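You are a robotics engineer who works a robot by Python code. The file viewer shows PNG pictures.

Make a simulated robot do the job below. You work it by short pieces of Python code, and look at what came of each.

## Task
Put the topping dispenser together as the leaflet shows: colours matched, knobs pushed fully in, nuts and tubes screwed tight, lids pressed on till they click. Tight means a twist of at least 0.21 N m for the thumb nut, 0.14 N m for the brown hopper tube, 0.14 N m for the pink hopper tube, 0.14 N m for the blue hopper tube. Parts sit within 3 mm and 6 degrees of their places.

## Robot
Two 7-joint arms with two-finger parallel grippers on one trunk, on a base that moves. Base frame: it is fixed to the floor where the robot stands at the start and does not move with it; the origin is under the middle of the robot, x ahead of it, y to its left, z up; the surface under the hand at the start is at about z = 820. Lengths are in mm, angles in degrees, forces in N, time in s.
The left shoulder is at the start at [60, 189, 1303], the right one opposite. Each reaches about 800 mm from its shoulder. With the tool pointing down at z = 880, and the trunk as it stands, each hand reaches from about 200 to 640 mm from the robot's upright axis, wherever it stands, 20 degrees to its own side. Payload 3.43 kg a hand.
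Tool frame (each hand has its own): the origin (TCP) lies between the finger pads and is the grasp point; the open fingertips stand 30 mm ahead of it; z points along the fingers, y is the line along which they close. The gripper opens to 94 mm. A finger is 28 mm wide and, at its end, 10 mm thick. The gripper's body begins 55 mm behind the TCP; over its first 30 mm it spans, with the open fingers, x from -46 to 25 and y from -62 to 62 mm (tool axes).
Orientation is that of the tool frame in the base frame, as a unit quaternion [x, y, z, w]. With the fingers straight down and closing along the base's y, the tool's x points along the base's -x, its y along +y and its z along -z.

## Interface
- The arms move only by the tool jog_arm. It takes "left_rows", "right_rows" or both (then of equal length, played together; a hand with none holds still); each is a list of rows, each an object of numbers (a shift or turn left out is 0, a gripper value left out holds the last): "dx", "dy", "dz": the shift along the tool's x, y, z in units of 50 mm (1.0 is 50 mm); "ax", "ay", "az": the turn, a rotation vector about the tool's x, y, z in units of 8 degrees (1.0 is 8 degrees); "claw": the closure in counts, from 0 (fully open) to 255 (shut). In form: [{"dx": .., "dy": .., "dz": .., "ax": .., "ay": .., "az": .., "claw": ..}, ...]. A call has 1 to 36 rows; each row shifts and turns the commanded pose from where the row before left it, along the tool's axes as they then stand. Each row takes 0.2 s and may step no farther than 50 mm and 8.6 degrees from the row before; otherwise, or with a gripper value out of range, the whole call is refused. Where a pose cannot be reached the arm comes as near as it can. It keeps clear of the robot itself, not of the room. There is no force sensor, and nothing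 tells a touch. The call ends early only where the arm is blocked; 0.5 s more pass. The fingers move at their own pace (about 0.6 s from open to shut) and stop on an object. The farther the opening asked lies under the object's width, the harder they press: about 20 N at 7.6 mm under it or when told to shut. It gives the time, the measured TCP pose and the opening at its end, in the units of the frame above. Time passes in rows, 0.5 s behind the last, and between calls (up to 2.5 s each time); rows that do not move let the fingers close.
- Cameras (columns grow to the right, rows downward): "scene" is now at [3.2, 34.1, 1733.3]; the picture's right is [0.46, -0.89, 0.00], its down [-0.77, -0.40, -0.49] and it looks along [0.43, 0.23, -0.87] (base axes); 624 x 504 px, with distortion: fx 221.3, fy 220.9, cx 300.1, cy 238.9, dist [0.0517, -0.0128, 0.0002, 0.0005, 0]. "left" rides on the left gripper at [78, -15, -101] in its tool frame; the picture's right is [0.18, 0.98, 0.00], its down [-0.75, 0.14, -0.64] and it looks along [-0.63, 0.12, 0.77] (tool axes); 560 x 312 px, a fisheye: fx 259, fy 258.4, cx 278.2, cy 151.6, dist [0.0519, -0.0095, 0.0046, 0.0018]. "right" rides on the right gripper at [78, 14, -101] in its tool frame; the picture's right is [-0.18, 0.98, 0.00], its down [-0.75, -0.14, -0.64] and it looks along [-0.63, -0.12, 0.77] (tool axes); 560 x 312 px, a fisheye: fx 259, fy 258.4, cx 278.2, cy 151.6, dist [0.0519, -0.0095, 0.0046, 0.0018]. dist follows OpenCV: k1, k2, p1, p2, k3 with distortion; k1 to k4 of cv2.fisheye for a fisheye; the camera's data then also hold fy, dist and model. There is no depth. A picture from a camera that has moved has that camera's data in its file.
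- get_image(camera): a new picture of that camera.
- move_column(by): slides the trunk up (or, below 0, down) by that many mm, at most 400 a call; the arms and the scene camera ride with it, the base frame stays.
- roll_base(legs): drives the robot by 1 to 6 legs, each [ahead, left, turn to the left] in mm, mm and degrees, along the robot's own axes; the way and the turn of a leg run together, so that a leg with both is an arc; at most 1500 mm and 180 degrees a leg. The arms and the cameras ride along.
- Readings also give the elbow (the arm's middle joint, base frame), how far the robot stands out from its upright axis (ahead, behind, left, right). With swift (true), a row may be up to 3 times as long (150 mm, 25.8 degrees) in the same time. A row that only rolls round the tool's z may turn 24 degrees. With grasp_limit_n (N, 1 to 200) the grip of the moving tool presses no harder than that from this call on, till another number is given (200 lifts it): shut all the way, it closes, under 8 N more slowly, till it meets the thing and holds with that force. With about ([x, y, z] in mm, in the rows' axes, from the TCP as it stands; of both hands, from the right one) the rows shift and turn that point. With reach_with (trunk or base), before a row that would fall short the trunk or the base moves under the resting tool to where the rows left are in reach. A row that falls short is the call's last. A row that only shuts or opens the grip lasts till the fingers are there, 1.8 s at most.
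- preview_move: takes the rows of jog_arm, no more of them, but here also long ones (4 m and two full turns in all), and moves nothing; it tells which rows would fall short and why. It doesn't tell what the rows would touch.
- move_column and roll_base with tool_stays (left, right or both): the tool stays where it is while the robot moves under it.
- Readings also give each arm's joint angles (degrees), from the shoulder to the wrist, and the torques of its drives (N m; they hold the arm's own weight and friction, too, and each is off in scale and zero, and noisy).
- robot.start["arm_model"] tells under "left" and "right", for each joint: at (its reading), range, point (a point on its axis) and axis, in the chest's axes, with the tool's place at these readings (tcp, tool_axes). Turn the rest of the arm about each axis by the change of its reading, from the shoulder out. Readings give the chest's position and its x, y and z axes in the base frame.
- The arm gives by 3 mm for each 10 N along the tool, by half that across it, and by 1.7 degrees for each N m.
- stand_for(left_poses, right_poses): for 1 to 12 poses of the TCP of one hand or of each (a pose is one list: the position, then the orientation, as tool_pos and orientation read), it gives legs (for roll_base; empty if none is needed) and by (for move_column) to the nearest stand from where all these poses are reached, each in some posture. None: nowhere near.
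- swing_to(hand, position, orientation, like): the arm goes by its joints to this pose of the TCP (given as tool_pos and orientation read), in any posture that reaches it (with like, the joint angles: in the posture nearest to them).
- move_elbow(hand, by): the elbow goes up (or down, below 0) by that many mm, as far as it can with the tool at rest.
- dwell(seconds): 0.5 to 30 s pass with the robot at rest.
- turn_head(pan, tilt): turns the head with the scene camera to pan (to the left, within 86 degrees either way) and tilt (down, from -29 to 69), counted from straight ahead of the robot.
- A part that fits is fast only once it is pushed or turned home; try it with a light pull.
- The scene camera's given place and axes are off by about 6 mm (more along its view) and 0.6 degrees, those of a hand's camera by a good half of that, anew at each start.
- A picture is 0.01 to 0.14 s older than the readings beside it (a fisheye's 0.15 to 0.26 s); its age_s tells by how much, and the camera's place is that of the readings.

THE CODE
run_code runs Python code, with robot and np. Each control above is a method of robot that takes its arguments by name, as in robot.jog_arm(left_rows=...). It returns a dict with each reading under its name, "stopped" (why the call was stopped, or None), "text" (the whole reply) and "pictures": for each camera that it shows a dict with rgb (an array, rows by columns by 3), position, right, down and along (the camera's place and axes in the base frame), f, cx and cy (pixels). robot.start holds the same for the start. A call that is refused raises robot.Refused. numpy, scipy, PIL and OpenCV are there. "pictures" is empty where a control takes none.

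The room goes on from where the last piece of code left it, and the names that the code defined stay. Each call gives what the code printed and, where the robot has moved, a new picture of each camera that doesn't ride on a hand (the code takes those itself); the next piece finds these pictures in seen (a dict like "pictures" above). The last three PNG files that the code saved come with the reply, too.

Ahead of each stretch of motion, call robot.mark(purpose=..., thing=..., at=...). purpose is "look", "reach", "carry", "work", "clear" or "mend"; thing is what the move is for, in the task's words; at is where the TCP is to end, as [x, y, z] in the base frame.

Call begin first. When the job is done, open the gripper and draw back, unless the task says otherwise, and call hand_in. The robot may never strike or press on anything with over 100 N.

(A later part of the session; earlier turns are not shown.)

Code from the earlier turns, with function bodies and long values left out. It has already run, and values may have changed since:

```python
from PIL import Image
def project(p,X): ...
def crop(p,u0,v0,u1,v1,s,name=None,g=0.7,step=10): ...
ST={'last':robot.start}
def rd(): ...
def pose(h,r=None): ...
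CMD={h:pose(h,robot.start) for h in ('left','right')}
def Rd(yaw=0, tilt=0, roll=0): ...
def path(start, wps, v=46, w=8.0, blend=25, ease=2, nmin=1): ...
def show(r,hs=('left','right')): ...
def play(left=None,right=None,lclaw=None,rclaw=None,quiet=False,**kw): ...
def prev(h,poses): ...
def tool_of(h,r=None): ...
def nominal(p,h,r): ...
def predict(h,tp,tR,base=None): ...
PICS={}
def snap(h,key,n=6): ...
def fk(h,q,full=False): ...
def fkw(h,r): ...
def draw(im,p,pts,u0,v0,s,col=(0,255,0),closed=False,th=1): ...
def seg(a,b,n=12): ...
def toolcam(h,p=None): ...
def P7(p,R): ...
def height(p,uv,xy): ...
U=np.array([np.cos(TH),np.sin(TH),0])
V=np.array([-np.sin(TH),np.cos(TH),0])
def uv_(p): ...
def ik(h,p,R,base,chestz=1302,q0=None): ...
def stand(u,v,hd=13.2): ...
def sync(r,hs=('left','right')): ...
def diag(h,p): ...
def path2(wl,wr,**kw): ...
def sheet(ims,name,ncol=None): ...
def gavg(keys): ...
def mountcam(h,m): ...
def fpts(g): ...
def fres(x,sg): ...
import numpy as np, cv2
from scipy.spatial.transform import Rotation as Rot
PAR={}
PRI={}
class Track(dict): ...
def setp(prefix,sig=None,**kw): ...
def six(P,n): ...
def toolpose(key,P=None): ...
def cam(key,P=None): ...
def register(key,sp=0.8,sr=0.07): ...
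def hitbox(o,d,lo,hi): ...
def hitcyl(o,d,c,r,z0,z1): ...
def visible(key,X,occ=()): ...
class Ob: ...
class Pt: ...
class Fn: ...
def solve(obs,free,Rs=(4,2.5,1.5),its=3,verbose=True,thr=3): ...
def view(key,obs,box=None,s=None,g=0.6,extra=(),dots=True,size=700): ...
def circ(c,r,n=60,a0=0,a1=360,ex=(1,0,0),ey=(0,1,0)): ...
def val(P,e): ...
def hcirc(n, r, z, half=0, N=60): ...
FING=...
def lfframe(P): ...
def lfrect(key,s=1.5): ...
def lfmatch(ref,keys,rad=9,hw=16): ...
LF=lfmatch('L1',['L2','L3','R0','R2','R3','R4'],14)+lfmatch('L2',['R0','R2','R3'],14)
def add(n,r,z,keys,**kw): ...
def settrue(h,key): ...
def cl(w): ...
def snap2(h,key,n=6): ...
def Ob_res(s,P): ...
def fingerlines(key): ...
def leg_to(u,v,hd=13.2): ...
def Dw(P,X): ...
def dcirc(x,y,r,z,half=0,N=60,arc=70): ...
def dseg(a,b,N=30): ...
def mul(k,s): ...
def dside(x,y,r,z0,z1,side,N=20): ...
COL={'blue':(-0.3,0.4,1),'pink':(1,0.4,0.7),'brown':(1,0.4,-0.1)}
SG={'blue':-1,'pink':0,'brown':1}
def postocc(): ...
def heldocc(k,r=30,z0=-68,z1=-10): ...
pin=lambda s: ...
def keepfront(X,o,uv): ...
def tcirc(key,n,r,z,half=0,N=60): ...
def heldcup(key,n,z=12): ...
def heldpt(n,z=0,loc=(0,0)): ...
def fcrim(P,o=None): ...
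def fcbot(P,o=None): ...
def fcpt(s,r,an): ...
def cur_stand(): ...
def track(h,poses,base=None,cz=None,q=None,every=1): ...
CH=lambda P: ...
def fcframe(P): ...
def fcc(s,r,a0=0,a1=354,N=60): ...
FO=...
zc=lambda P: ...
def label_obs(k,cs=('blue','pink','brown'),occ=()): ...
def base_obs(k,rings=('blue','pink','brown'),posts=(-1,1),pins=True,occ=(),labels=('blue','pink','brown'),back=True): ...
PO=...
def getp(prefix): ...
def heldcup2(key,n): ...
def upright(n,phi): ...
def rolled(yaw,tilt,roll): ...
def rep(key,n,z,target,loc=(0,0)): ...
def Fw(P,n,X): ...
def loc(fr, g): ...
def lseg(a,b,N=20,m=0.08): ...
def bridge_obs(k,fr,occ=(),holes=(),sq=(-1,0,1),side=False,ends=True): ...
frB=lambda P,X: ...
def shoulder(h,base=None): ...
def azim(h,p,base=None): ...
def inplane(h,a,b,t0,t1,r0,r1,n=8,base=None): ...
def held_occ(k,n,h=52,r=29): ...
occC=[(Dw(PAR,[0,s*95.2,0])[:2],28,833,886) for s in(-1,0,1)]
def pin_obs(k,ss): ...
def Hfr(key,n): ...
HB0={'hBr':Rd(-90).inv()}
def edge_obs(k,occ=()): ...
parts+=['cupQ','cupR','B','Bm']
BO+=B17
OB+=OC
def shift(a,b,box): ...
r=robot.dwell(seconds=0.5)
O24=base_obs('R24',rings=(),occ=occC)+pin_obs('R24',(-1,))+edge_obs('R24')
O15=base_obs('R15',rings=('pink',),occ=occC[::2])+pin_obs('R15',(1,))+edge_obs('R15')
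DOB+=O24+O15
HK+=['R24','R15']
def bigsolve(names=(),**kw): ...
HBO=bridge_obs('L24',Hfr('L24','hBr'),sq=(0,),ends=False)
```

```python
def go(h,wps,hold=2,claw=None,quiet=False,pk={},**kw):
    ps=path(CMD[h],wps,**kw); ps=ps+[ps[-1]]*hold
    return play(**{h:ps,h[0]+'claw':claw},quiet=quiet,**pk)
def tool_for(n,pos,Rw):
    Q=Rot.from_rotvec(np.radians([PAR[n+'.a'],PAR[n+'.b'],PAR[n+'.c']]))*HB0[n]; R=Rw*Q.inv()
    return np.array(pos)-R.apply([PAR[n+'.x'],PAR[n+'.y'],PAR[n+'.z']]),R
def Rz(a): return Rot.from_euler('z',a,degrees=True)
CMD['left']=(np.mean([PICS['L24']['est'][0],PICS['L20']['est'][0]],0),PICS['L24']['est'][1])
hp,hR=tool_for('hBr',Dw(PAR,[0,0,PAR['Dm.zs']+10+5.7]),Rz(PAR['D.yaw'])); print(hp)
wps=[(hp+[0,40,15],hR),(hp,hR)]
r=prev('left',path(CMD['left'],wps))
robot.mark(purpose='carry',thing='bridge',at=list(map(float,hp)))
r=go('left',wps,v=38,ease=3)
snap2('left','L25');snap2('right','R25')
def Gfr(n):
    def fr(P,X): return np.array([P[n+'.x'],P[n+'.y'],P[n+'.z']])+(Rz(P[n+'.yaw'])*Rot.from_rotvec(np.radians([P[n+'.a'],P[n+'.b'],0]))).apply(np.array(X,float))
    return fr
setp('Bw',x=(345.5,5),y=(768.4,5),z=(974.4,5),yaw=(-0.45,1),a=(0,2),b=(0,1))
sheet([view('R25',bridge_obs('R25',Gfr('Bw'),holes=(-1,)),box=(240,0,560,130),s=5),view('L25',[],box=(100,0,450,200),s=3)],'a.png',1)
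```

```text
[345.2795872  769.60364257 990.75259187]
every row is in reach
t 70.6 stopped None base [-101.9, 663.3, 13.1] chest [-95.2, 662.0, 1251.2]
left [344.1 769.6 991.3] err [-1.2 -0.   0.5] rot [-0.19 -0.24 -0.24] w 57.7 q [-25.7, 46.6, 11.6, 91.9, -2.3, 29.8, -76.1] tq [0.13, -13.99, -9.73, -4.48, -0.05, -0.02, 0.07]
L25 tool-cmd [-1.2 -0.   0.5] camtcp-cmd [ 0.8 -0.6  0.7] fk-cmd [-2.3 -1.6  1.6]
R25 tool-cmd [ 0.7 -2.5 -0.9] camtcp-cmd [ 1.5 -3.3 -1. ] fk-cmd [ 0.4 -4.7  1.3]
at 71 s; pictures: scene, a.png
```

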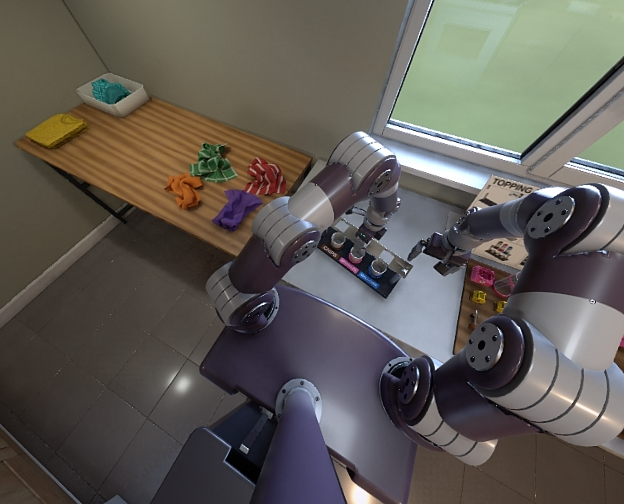

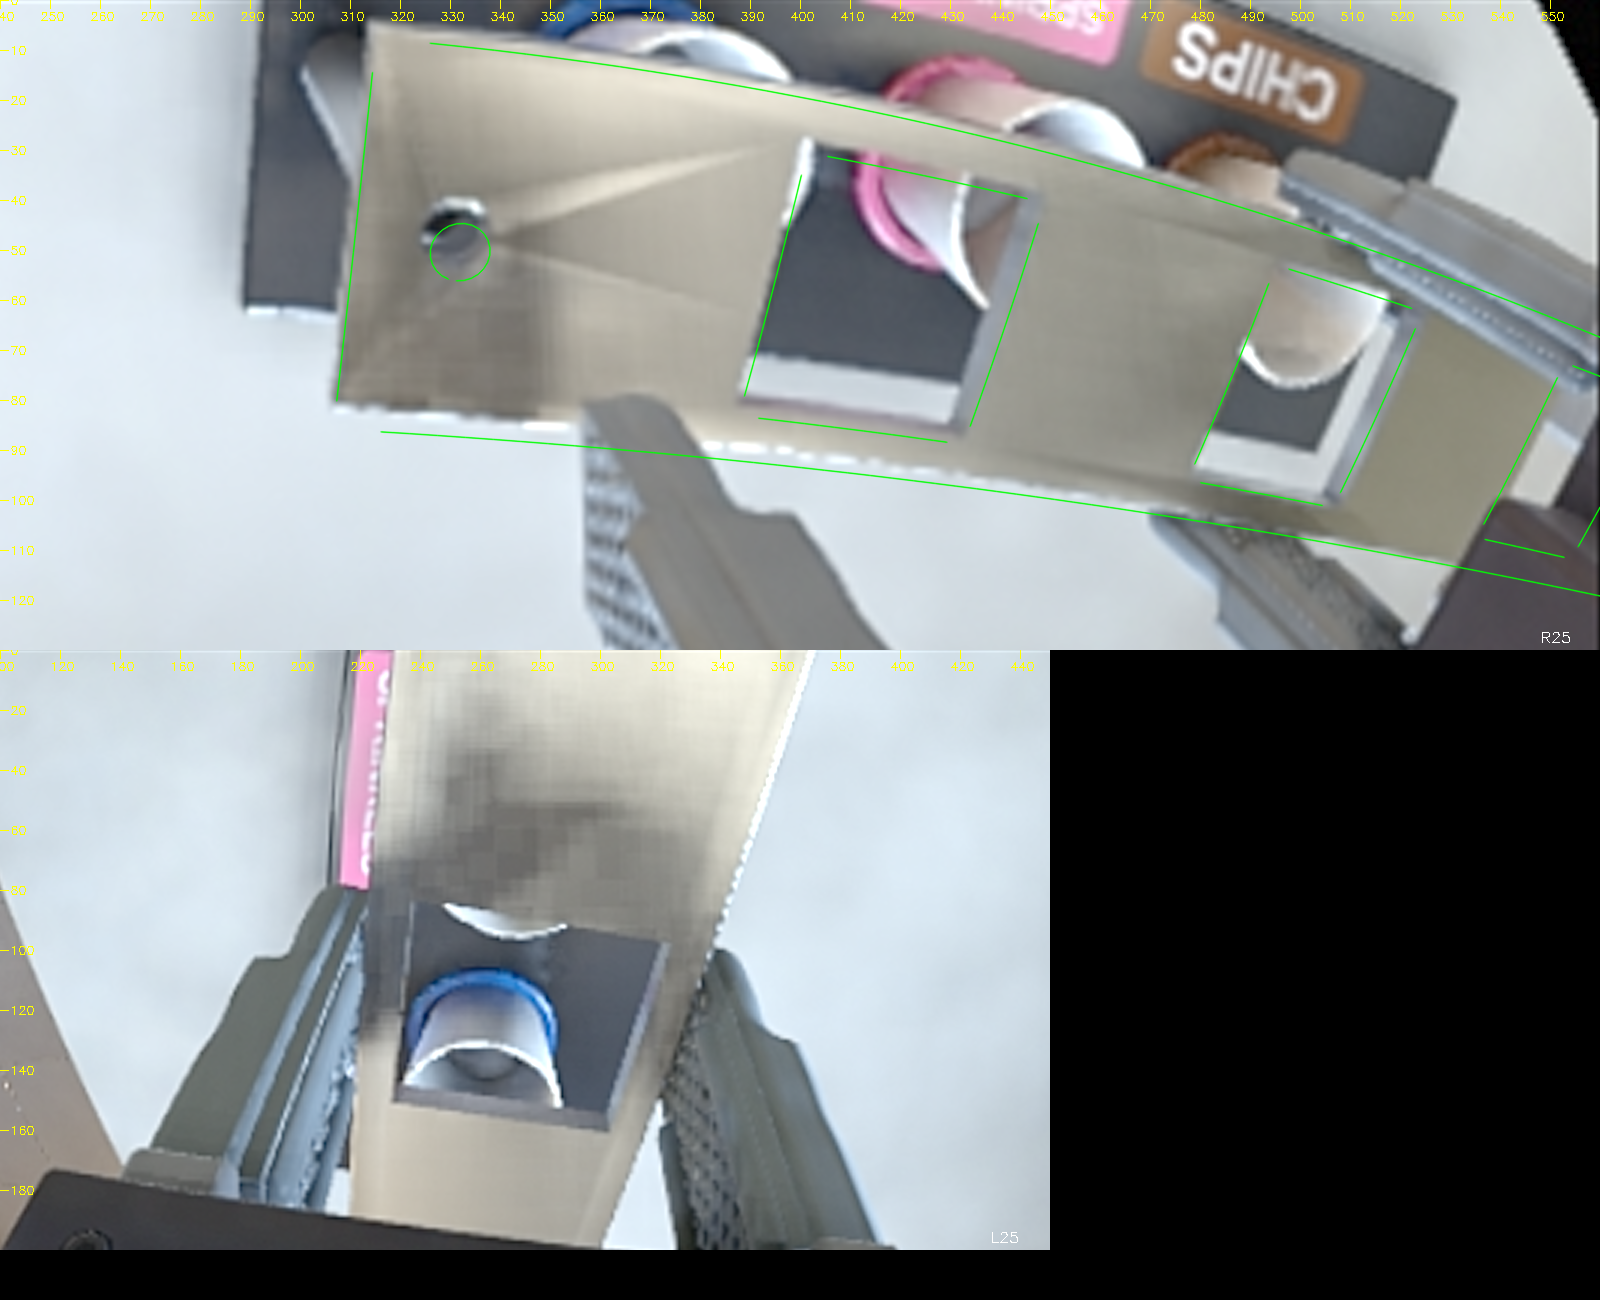

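```python
_vis0=visible
def gripper_hit(o,X,tp,tR,width,full=False):
    ot=tR.inv().apply(o-tp); d=tR.inv().apply(X-o); g=width/2
    hit=hitbox(ot,d,(-48,-64,-200),(28,64,-53))|hitbox(ot,d,(20,-35,-130),(100,35,-80))
    for s in (-1,1):
        for y0,y1,z0,z1,w in ((g-1.5,g+13,4,32,16),(g-4,g+22,-60,6,16)):
            ys=sorted((s*y0,s*y1)); hit|=hitbox(ot,d,(-w,ys[0],z0),(w,ys[1],z1))
    return hit
def visible(key,X,occ=()):
    ok=_vis0(key,X,[o for o in occ if not callable(o)]); p=PICS[key]; o=cam(key)['position']
    if 'other' in p: ok&=~gripper_hit(o,X,*p['other'])
    for f in occ:
        if callable(f): ok&=~f(o,X)
    return ok
def snap2(h,key,n=6,quiet=False):
    p=snap(h,key,n); register(key)
    if h!='scene':
        oh='left' if h=='right' else 'right'; p['other']=(*pose(oh),rd()[oh+'_gripper_width']); p['fk']=fkw(h,rd())
        if not quiet: print(key,'tool-cmd',np.round(p['tool'][0]-p['cmd'][0],1),'camtcp-cmd',np.round(p['campos_tcp']-p['cmd'][0],1))
    return p
PICS['R25']['other']=(*pose('left'),57.7)
def bridge_occ(fr,m=1.5):
    def f(o,X):
        O=fr(PAR,np.zeros((1,3)))[0]; M=fr(PAR,np.eye(3))-O; ol=M@(o-O); d=(X-o)@M.T; hid=np.zeros(len(X),bool)
        for z in (0,-PAR['Bm.t']):
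            t=(z-ol[2])/d[:,2]; q=ol+d*t[:,None]; ins=(np.abs(q[:,0])<PAR['Bm.hw']+m)&(np.abs(q[:,1])<PAR['Bm.hl']+m)
            for j in(-1,0,1): ins&=~((np.abs(q[:,0])<PAR['Bm.hs']-m)&(np.abs(q[:,1]-95*j)<PAR['Bm.hs']-m))
            hid|=ins&(t>0)&(t<0.995)
        return hid
    return f
def ring_low(k,cs,occ):
    return [Ob(k,dcirc(0,mul('Dm.pitch',SG[c]),'Dm.ro',lambda P:P['Dm.zb']+0.5,1),'ringlow',occ=list(occ),pol=COL[c]) for c in cs]
PAR['Bw.x']=344; PAR['Bw.yaw']=-1
def measure_bridge(kl,kr,first=False):
    fr=Gfr('Bw'); oc=occC+[bridge_occ(fr)]
    Bo=bridge_obs(kr,fr,sq=(-1,0),holes=(-1,))+bridge_obs(kl,fr,sq=(0,),ends=False)
    cupsv=[Ob(k,hcirc(n,'cup.r','cupP.z'),n,pol=(1,1,1),occ=[bridge_occ(fr)]) for k in (kl,kr) for n in ('cupP','cupQ','cupR')]
    for o in cupsv: o.bias='bias.cup'
    Do=base_obs(kr,rings=(),occ=oc,pins=False,posts=(-1,))+edge_obs(kr,oc)+ring_low(kr,('blue','pink'),oc)+base_obs(kl,rings=(),occ=oc,pins=False,posts=(),back=False)+ring_low(kl,('blue',),oc)+cupsv
    solve(Do,[kr],Rs=(4,3),verbose=False)
    if first: solve([o for o in Bo if o.key==kr],['Bw'],Rs=(6,4,3),verbose=False)
    solve(Bo+Do,['Bw',kl,kr],Rs=(4,3,2,1.5))
    for s in(-1,1):
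        h=fr(PAR,np.array([[0,s*PAR['Bm.py'],-PAR['Bm.t']]]))[0]; print('hole-pin',s,np.round(h-Dw(PAR,[0,s*PAR['Dm.py'],PAR['Dm.zs']]),2))
    return Bo,Do
Bo,Do=measure_bridge('L25','R25',True)
sheet([view('R25',Bo+Do,box=(240,0,560,130),s=5),view('L25',Bo+Do,box=(150,0,400,200),s=3)],'a.png',1)
```

```text
Bw x=345.49(0.13) y=769.43(0.14) z=969.44(0.21) yaw=-0.64(0.06) a=1.47(0.14) b=-2.67(0.36)
L25 x=0.12(0.15) y=0.30(0.19) z=-1.80(0.26) a=0.12(0.06) b=0.14(0.05) c=0.08(0.05)
R25 x=0.31(0.24) y=1.09(0.19) z=-0.20(0.34) a=-0.04(0.05) b=-0.07(0.05) c=0.03(0.04)
hole-pin -1 [-0.17  2.02  0.87]
hole-pin 1 [0.72 0.37 9.33]
at 71 s; pictures: a.png
```

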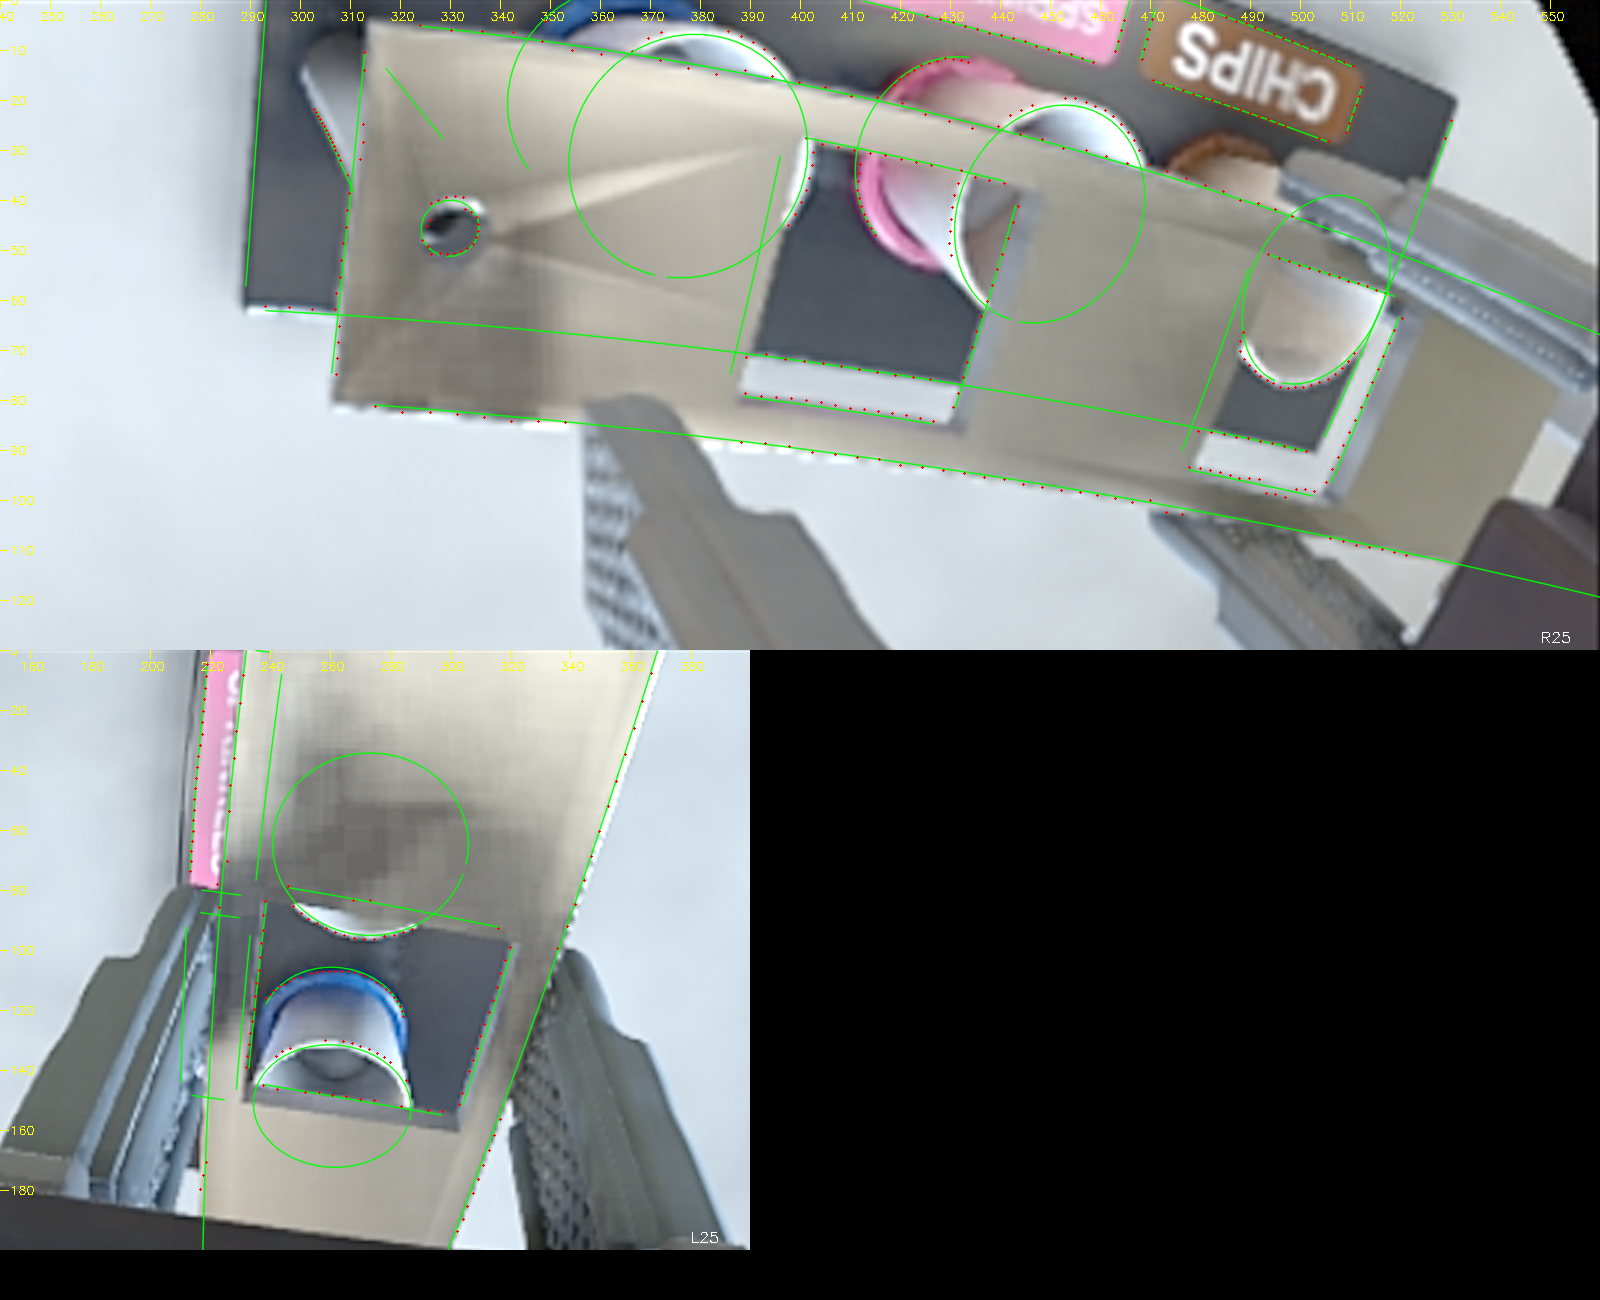

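```python
def bridge_obs(k,fr,occ=(),holes=(),sq=(-1,0,1),ends=True,edges=(-1,1)):
    out=[]; m=mul; O=fr(PAR,np.zeros((1,3)))[0]; M=fr(PAR,np.eye(3))-O; ol=M@(cam(k)['position']-O); zb=m('Bm.t',-1)
    def A(a,b,nm,face,N=20,mm=0.08):
        # face: the wall is seen -> silhouette is its lower edge
        z=zb if face else 0
        out.append(Ob(k,loc(fr,lseg((*a,z),(*b,z),N,mm+(0.08 if face and nm[0]=='s' else 0))),nm,occ=occ))
        if face:
            u=project(cam(k),fr(PAR,np.array([[val(PAR,a[0]),val(PAR,a[1]),zz] for zz in (0,-PAR['Bm.t'])]))); t=np.diff(project(cam(k),fr(PAR,np.array([[val(PAR,q[0]),val(PAR,q[1]),0] for q in (a,b)]))),axis=0)[0]; d=u[1]-u[0]
            if abs(t[0]*d[1]-t[1]*d[0])/np.linalg.norm(t)>3: out.append(Ob(k,loc(fr,lseg((*a,0),(*b,0),N,mm)),nm+'top',occ=occ,R=1.3,w=0.6))
    for s in(-1,1):
        if s in edges: A((m('Bm.hw',s),m('Bm.hl',-1)),(m('Bm.hw',s),m('Bm.hl',1)),'bedge%d'%s,ol[0]*s>PAR['Bm.hw'],120,0.02)
        if ends: A((m('Bm.hw',-1),m('Bm.hl',s)),(m('Bm.hw',1),m('Bm.hl',s)),'bend%d'%s,ol[1]*s>PAR['Bm.hl'])
    for j in sq:
        y=lambda t,j=j:(lambda P:P['Bm.pitch']*j+t*P['Bm.hsy'])
        for s in(-1,1):
            A((m('Bm.hs',s),y(-1)),(m('Bm.hs',s),y(1)),'sqx%d_%d'%(s,j),ol[0]*s<PAR['Bm.hs'],14); A((m('Bm.hs',-1),y(s)),(m('Bm.hs',1),y(s)),'sqy%d_%d'%(s,j),(ol[1]-95*j)*s<PAR['Bm.hs'],14)
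    for s in holes: out.append(Ob(k,loc(fr,lambda P,s=s:circ([0,s*P['Bm.py'],0],P['Bm.rh'],24,0,345)),'bhole',occ=occ,R=1.5,w=0.5))
    return out
for k in ('L25','R25'): register(k)
setp('Bm',hw=(29,0.15),hl=(180,0.5),hs=(21.4,0.4),hsy=(21.4,0.4),t=(6,0.5),rh=(4.5,0.5),pitch=(95.25,0.05),py=(165.3,0.1))
HBO=bridge_obs('L24',Hfr('L24','hBr'),sq=(0,),ends=False)
def measure_bridge(kl,kr,first=False,free=('hBr',)):
    fr=Hfr(kl,'hBr'); oc=occC+[bridge_occ(fr)]
    Bo=bridge_obs(kr,fr,sq=(-1,0),holes=(-1,))+bridge_obs(kl,fr,sq=(0,),ends=False)
    cupsv=[Ob(k,hcirc(n,'cup.r','cupP.z'),n,pol=(1,1,1),occ=[bridge_occ(fr)]) for k in (kl,kr) for n in ('cupP','cupQ','cupR')]
    for o in cupsv: o.bias='bias.cup'
    Do=base_obs(kr,rings=(),occ=oc,pins=False,posts=(-1,))+edge_obs(kr,oc)+ring_low(kr,('blue','pink'),oc)+base_obs(kl,rings=(),occ=oc,pins=False,posts=(),back=False)+ring_low(kl,('blue',),oc)+cupsv
    Do.append(Ob(kr,dseg((mul('Dm.hx2',-.5),mul('Dm.hy',-1),'Dm.zt'),(mul('Dm.hx',.95),mul('Dm.hy',-1),'Dm.zt')),'foot',occ=oc))
    solve(Do,[kr,kl],Rs=(4,3),verbose=False)
    solve(Bo+Do+HBO,list(free)+[kl,kr],Rs=(4,3,2,1.5))
    E=[]
    for s in(-1,1):
        h=fr(PAR,np.array([[0,s*PAR['Bm.py'],-PAR['Bm.t']]]))[0]; E.append(h-Dw(PAR,[0,s*PAR['Dm.py'],PAR['Dm.zs']])); print('hole-pin',s,np.round(E[-1],2))
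    return Bo,Do,np.array(E)
Bo,Do,E=measure_bridge('L25','R25',free=('hBr','Bm'))
sheet([view('R25',Bo+Do,box=(240,0,560,130),s=5),view('L25',Bo+Do,box=(150,0,400,200),s=3)],'a.png',1)
```

```text
hBr x=-1.19(0.14) y=-0.02(0.05) z=15.64(0.21) a=-0.13(0.26) b=-0.10(0.10) c=-0.18(0.04)
Bm hw=28.58(0.05) hl=179.80(0.16) hs=21.37(0.05) hsy=21.36(0.06) t=5.68(0.13) rh=4.05(0.22) pitch=95.24(0.05) py=165.30(0.10)
L25 x=-0.18(0.14) y=1.14(0.21) z=-0.91(0.26) a=0.10(0.06) b=0.02(0.05) c=-0.00(0.05)
R25 x=0.89(0.22) y=1.11(0.20) z=-0.19(0.31) a=-0.01(0.05) b=-0.02(0.05) c=0.12(0.04)
hole-pin -1 [-0.95  1.38  7.19]
hole-pin 1 [-0.09  1.24 13.64]
at 71 s; pictures: a.png
```

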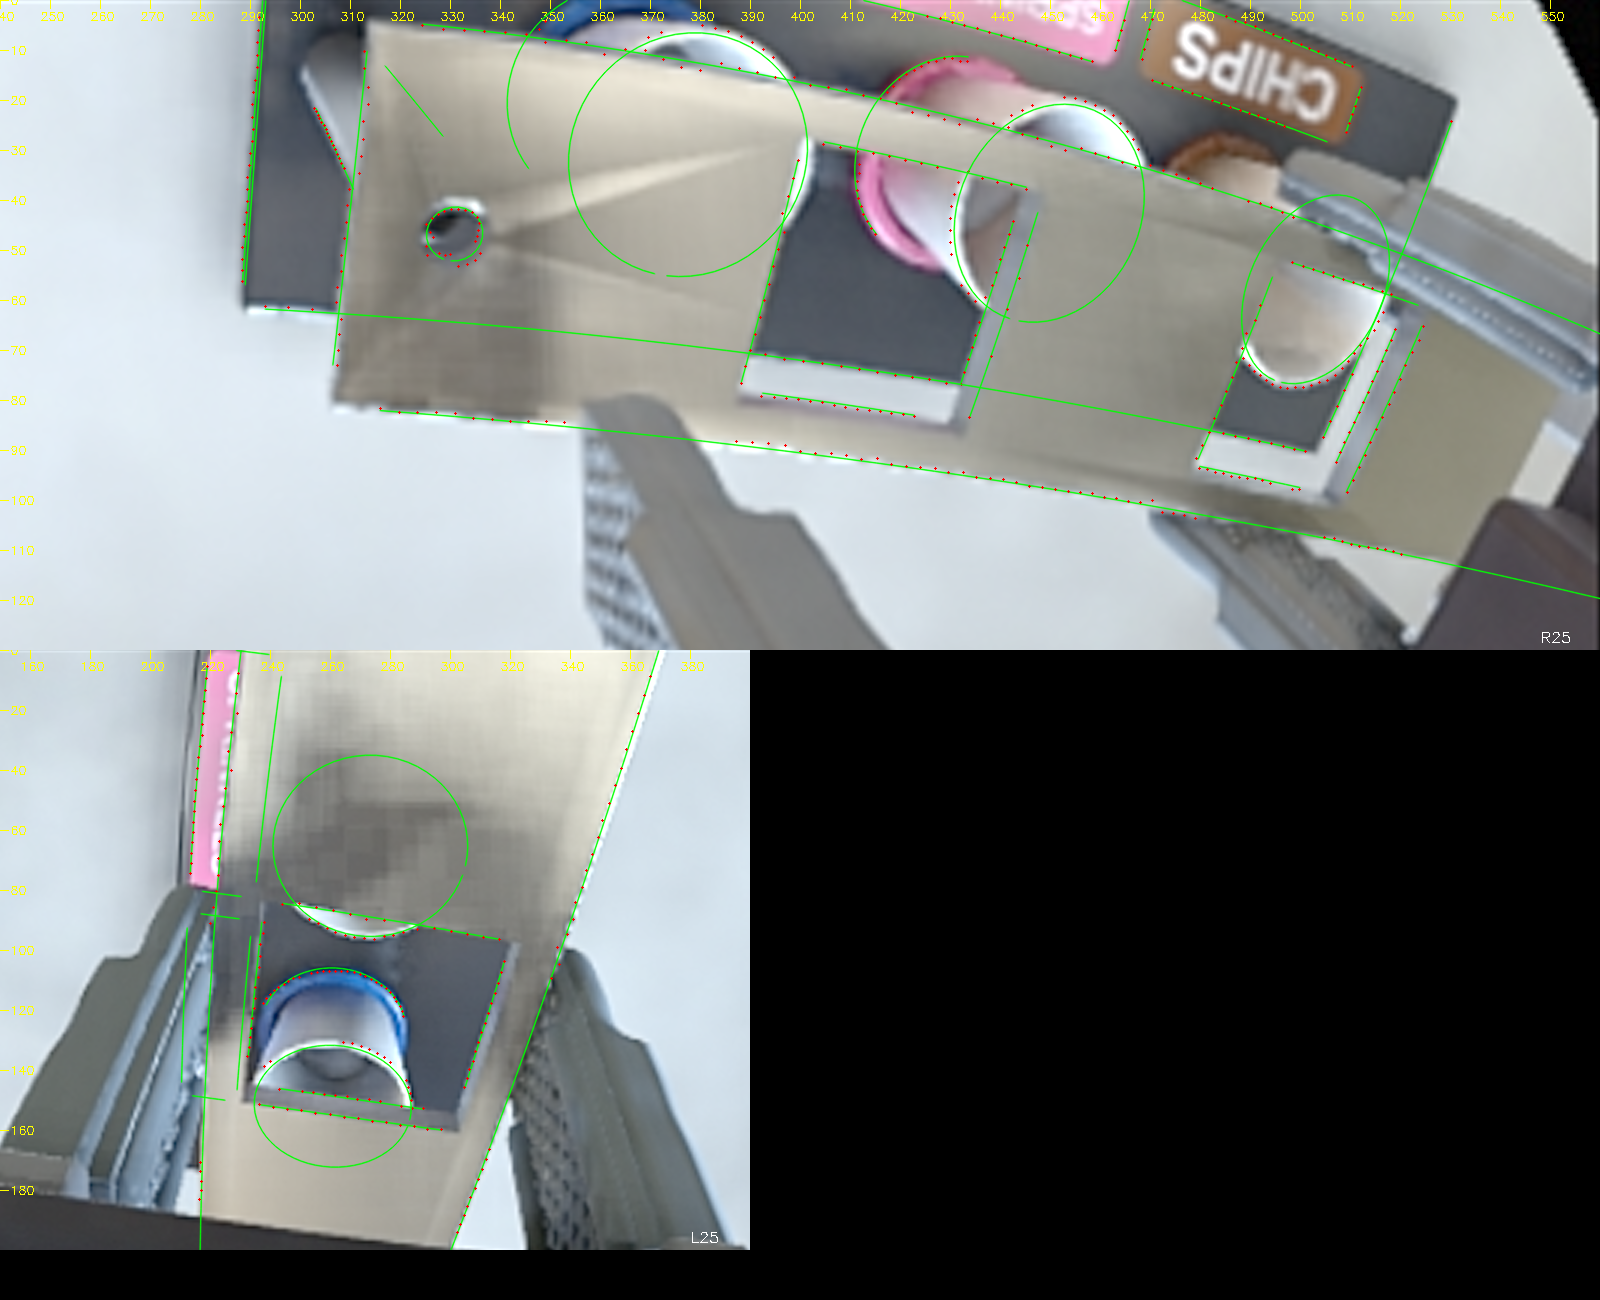

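```python
def correct(h,dpos,drot,about):
    p,R=CMD[h]; Q=Rot.from_rotvec(np.radians(drot)); return np.array(about)+Q.apply(p-about)+dpos, Q*R
def bridge_step(E,zr,zl):
    L=330.6; c=Dw(PAR,[0,0,PAR['Dm.zs']])+E.mean(0)
    dz=np.array([zr,zl])-E[:,2]
    return correct('left',np.array([-E[:,0].mean(),-E[:,1].mean(),dz.mean()]),[np.degrees((dz[1]-dz[0])/L),0,np.degrees((E[1,0]-E[0,0])/L)],c)
t=bridge_step(E,1.5,4.0); print(t[0]-CMD['left'][0],np.degrees((t[1]*CMD['left'][1].inv()).as_rotvec()))
r=go('left',[t],v=5,ease=1)
snap2('left','L26');snap2('right','R26')
Bo,Do,E=measure_bridge('L26','R26',free=())
Image.fromarray(np.hstack([view('R26',Bo+Do,box=(280,0,560,110),s=4.5),view('R26',[],box=(312,26,345,59),s=15)])).save('a.png')
```

```text
[ 0.52031241 -1.05407118 -7.66525239] [-6.84813447e-01  4.96964766e-17  1.48323249e-01]
t 71.6 stopped None base [-101.9, 663.3, 13.1] chest [-95.2, 661.9, 1251.2]
left [345.7 769.5 983.9] err [-0.1  1.   0.8] rot [-0.08 -0.16 -0.23] w 57.7 q [-25.5, 47.7, 11.8, 91.1, -1.0, 29.3, -77.5] tq [-0.21, -14.53, -9.59, -4.14, -0.06, -0.03, 0.09]
L26 tool-cmd [-0.1  1.   0.8] camtcp-cmd [ 0.2 -0.8 -0. ]
R26 tool-cmd [ 0.6 -2.6 -0.9] camtcp-cmd [ 1.4 -3.3 -1. ]
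L26 x=0.23(0.14) y=1.02(0.13) z=-0.63(0.18) a=0.09(0.05) b=0.04(0.05) c=-0.05(0.04)
R26 x=1.03(0.21) y=1.18(0.17) z=-0.59(0.28) a=0.02(0.05) b=-0.06(0.05) c=0.13(0.04)
hole-pin -1 [0.33 0.32 1.36]
hole-pin 1 [0.87 0.24 4.22]
at 72 s; pictures: scene, a.png
```

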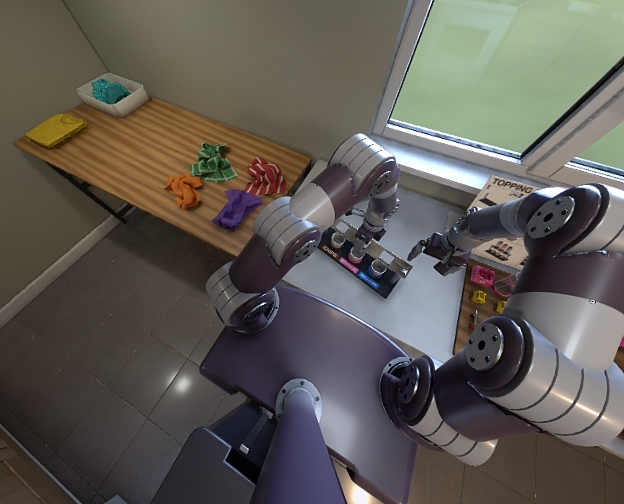

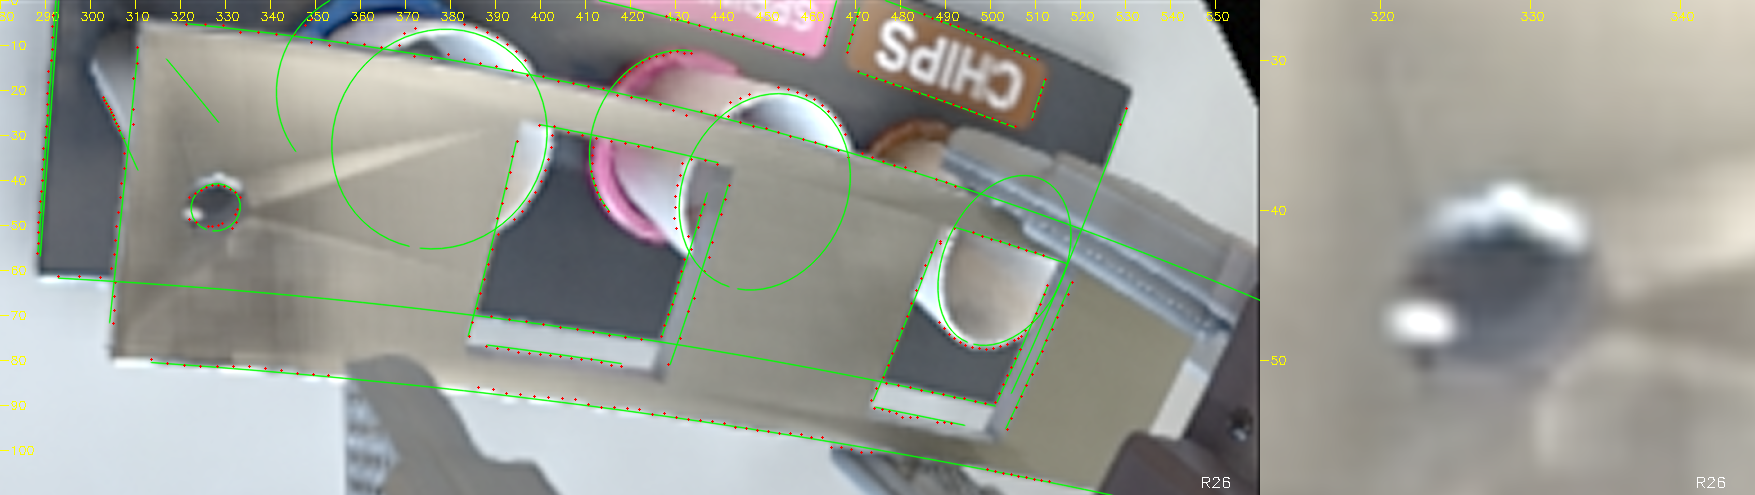

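```python
E[:,0]+=0.15
t1=bridge_step(E,0.3,3.0); t2=(t1[0]+[0,0,-7.5],t1[1]); tq0=np.array(rd()['left_joint torques'])
robot.mark(purpose='carry',thing='bridge',at=list(map(float,t2[0])))
r=play(left=[t1,t1]+path(t1,[t2],v=2.6,ease=0)+[t2,t2])
print(np.array(rd()['left_joint torques'])-tq0)
snap2('left','L27');snap2('right','R27')
Bo,Do,E=measure_bridge('L27','R27',free=())
Image.fromarray(np.hstack([view('R27',Bo+Do,box=(280,0,560,110),s=4.5),view('R27',[],box=(308,26,341,59),s=15)])).save('a.png')
```

```text
t 73.2 stopped None base [-101.9, 663.3, 13.1] chest [-95.1, 661.9, 1251.2]
left [344.5 769.1 975.5] err [-0.5  0.8  1.1] rot [ 0.03 -0.09  0.17] w 57.7 q [-25.5, 48.8, 12.2, 90.6, -1.1, 28.4, -76.9] tq [-0.39, -15.05, -9.25, -3.85, -0.03, -0.13, 0.11]
[-0.18 -0.52  0.34  0.29  0.03 -0.1   0.02]
L27 tool-cmd [-0.5  0.8  1.1] camtcp-cmd [ 0.8 -1.1  1.1]
R27 tool-cmd [ 0.7 -2.6 -0.9] camtcp-cmd [ 1.5 -3.3 -1. ]
L27 x=-0.03(0.13) y=2.09(0.12) z=-1.57(0.18) a=0.15(0.05) b=0.08(0.05) c=-0.07(0.05)
R27 x=0.63(0.22) y=1.19(0.18) z=-0.40(0.29) a=0.01(0.05) b=-0.09(0.05) c=0.11(0.04)
hole-pin -1 [ 0.8   0.96 -7.77]
hole-pin 1 [-1.46  0.88 -4.37]
at 73 s; pictures: scene, a.png
```

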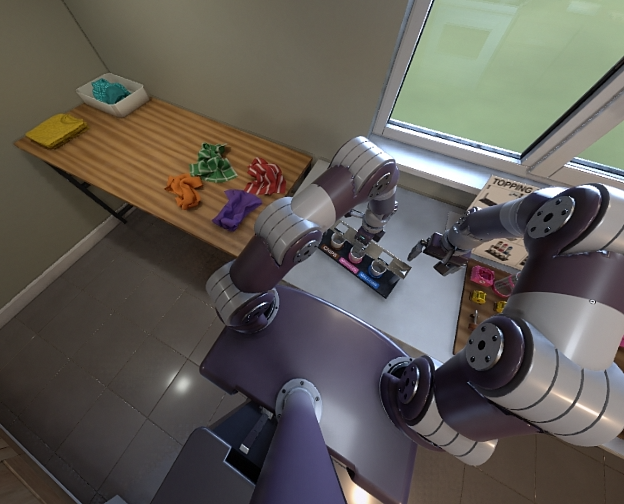

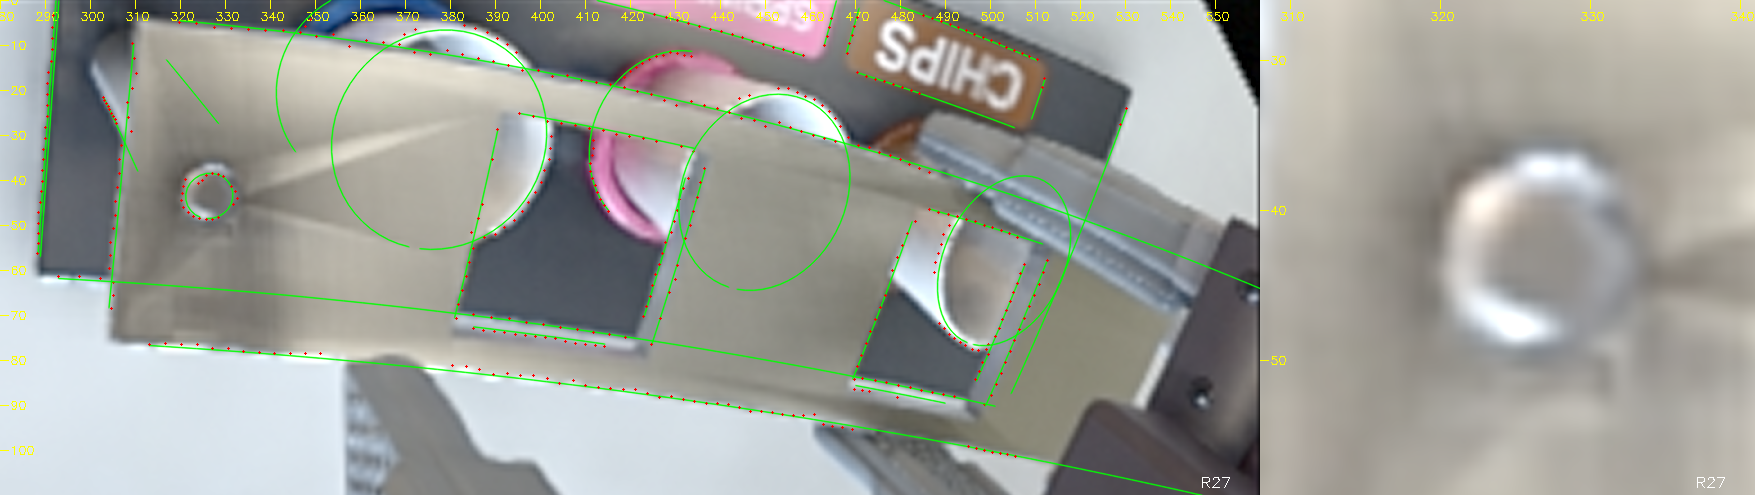

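```python
for k in ('L25','L26','L27'):
    n='t'+k; HB0[n]=HB0['hBr']; setp(n,x=(PAR['hBr.x'],3),y=(0,1),z=(PAR['hBr.z'],3),a=(0,0.5),b=(0,2),c=(0,1))
    o=bridge_obs(k,Hfr(k,n),sq=(0,),ends=False); solve(o,[n],Rs=(4,3,2))
S27=snap2('scene','S27')
sheet([view(k,[],box=(200,0,380,200),s=4) for k in ('L26','L27')],'a.png')
crop(S27,310,205,420,300,10,'b.png');
```

```text
tL25 x=-0.92(0.11) y=0.03(0.06) z=15.09(0.14) a=-0.06(0.34) b=0.61(0.15) c=0.05(0.06)
tL26 x=-1.20(0.11) y=-0.03(0.06) z=15.74(0.14) a=-0.45(0.34) b=-0.11(0.14) c=-0.23(0.06)
tL27 x=-1.18(0.11) y=-0.07(0.06) z=15.66(0.14) a=-0.43(0.33) b=-0.11(0.15) c=-0.19(0.06)
at 73 s; pictures: a.png, b.png
```

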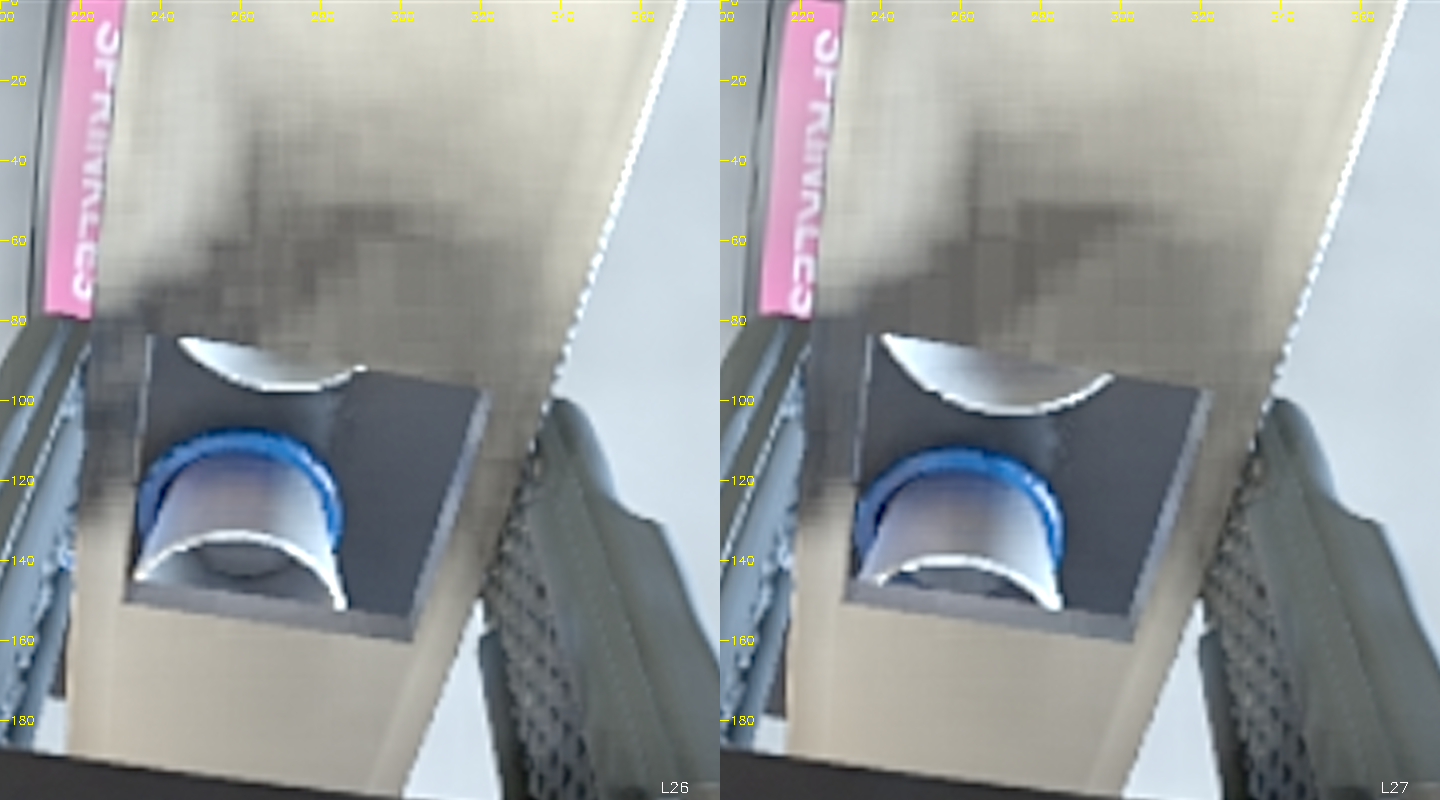

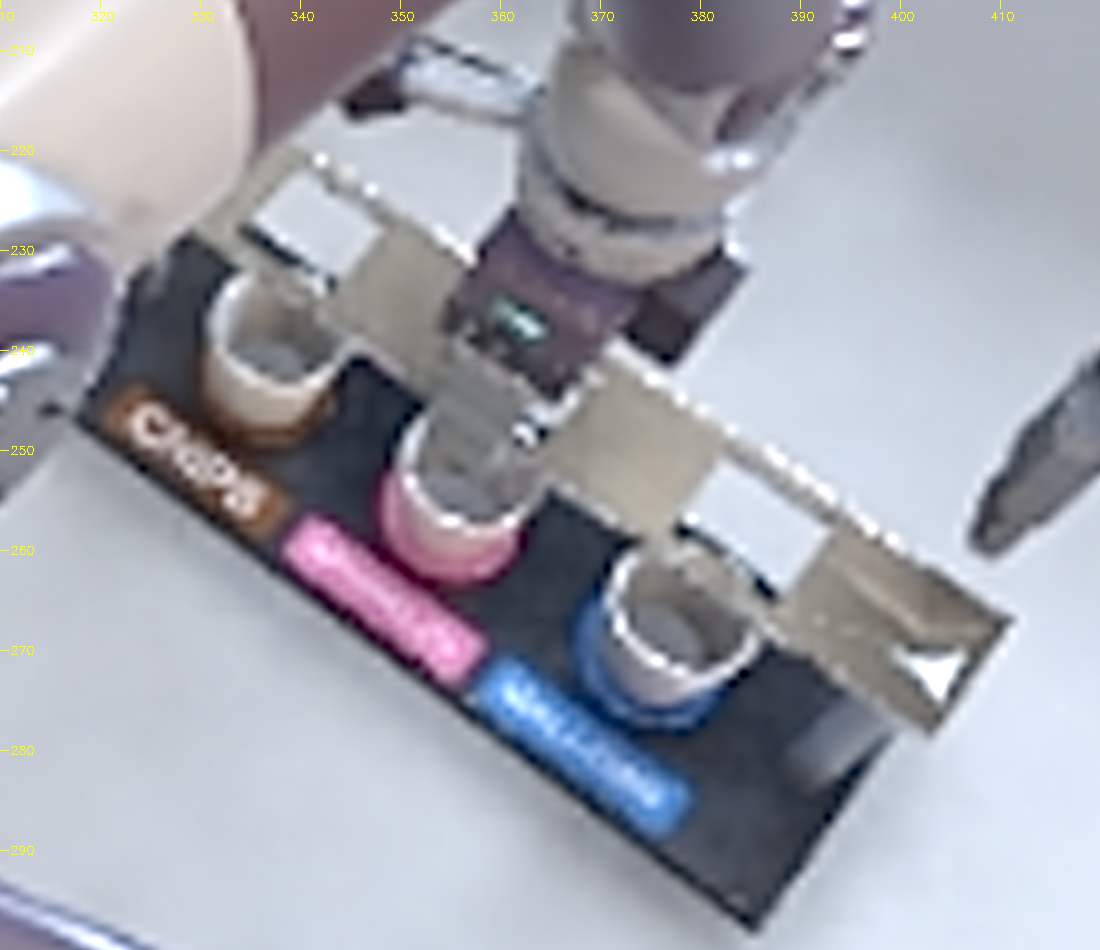

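```python
dz=PAR['Dm.zp']-PAR['Dm.zs']-0.7
E2=E.copy(); E2[:,:2]*=0.6
t=bridge_step(E2,dz,dz); tq0=np.array(rd()['left_joint torques'])
r=go('left',[t],v=3,ease=0)
print(np.array(rd()['left_joint torques'])-tq0)
snap2('left','L28');snap2('right','R28')
Bo,Do,E=measure_bridge('L28','R28',free=())
Image.fromarray(np.hstack([view('R28',Bo+Do,box=(280,0,560,110),s=4.5),view('R28',[],box=(308,26,341,59),s=15)])).save('a.png')
```

```text
t 74.4 stopped None base [-101.9, 663.3, 13.1] chest [-95.3, 661.9, 1251.2]
left [344.  769.2 964.2] err [-1.2  1.3 -0. ] rot [-0.19  0.08  0.24] w 57.7 q [-25.2, 50.1, 12.6, 89.8, 0.3, 27.4, -78.6] tq [-0.04, -13.81, -9.04, -3.83, 0.11, -0.04, 0.05]
[ 0.35  1.24  0.21  0.02  0.14  0.09 -0.06]
L28 tool-cmd [-1.2  1.3 -0. ] camtcp-cmd [ 0.3 -0.9  1.8]
R28 tool-cmd [ 0.6 -2.6 -0.9] camtcp-cmd [ 1.4 -3.3 -1. ]
L28 x=0.17(0.13) y=2.00(0.12) z=-1.26(0.18) a=0.18(0.06) b=0.05(0.06) c=-0.07(0.05)
R28 x=0.89(0.22) y=1.46(0.19) z=-0.47(0.29) a=-0.02(0.05) b=-0.04(0.06) c=0.14(0.04)
hole-pin -1 [  0.26   0.56 -15.76]
hole-pin 1 [ -1.48   0.5  -16.55]
at 74 s; pictures: scene, a.png
```

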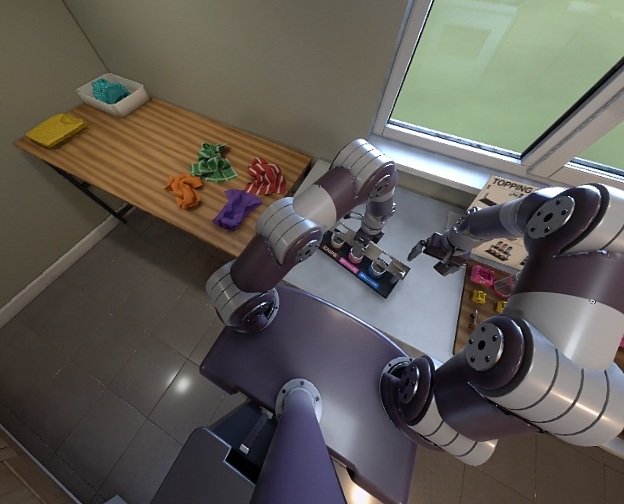

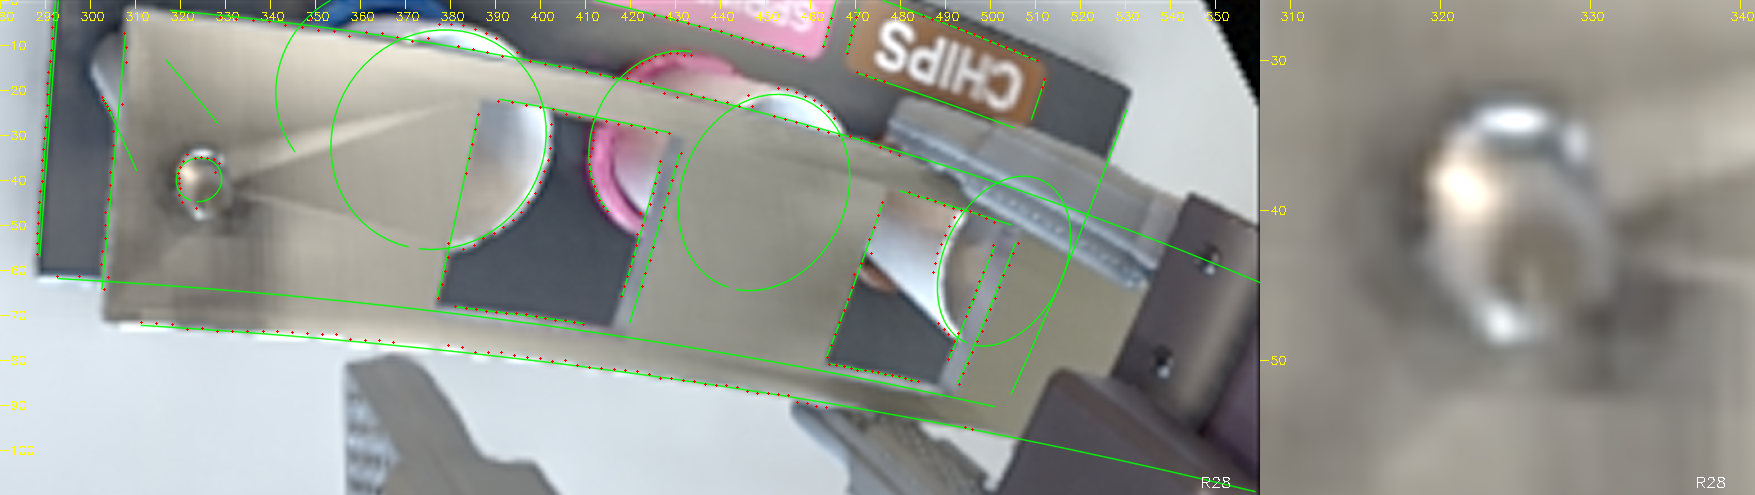

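```python
robot.mark(purpose='clear',thing='bridge',at=list(map(float,CMD['left'][0])))
r=play(left=[CMD['left']],lclaw=cl(76),quiet=True)
snap2('right','R29');snap2('left','L29')
b0=np.array(rd()['robot x, y, heading'])
for a in (dict(right_poses=[P7([677,192,862],Rd(13))]),dict(left_poses=[P7([677,192,862],Rd(13))]),dict(left_poses=[P7(760*U+700*V+[0,0,880],Rd(13))]),dict(left_poses=[P7(820*U+700*V+[0,0,880],Rd(13))]),dict(left_poses=[P7(700*U+860*V+[0,0,880],Rd(13))],right_poses=[P7(700*U+480*V+[0,0,880],Rd(13))]),dict(left_poses=[P7(700*U+260*V+[0,0,880],Rd(13))],right_poses=[P7(700*U-120*V+[0,0,880],Rd(13))])):
    print(robot.stand_for(**a)['text'].replace('\n',' '))
sheet([view('R11',[],box=(55,130,90,160),s=14),view('R17',[],box=(345,0,390,38),s=11),view('R18',[],box=(395,55,450,110),s=8),view('R4',[],box=(420,70,465,112),s=10)],'a.png',4)
sheet([view('L20',[],box=(0,0,200,200),s=4),view('L17',[],box=(0,0,200,200),s=4)],'b.png')
```

```text
R29 tool-cmd [ 0.7 -2.7 -1. ] camtcp-cmd [ 1.5 -3.4 -1.1]
L29 tool-cmd [-2.6  1.6 -1.1] camtcp-cmd [-0.3  0.2  0.1]
legs: [[0.0, -600.0, 0.0], [0.0, 0.0, 90.0]] by: -100.0
legs: [[0.0, -450.0, 0.0], [0.0, 0.0, -90.0]] by: -200.0
legs: [[0.0, 75.0, 0.0], [0.0, 0.0, -90.0]] by: -100.0
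legs: None by: None
legs: None by: None
legs: None by: None
at 75 s; pictures: scene, a.png, b.png
```

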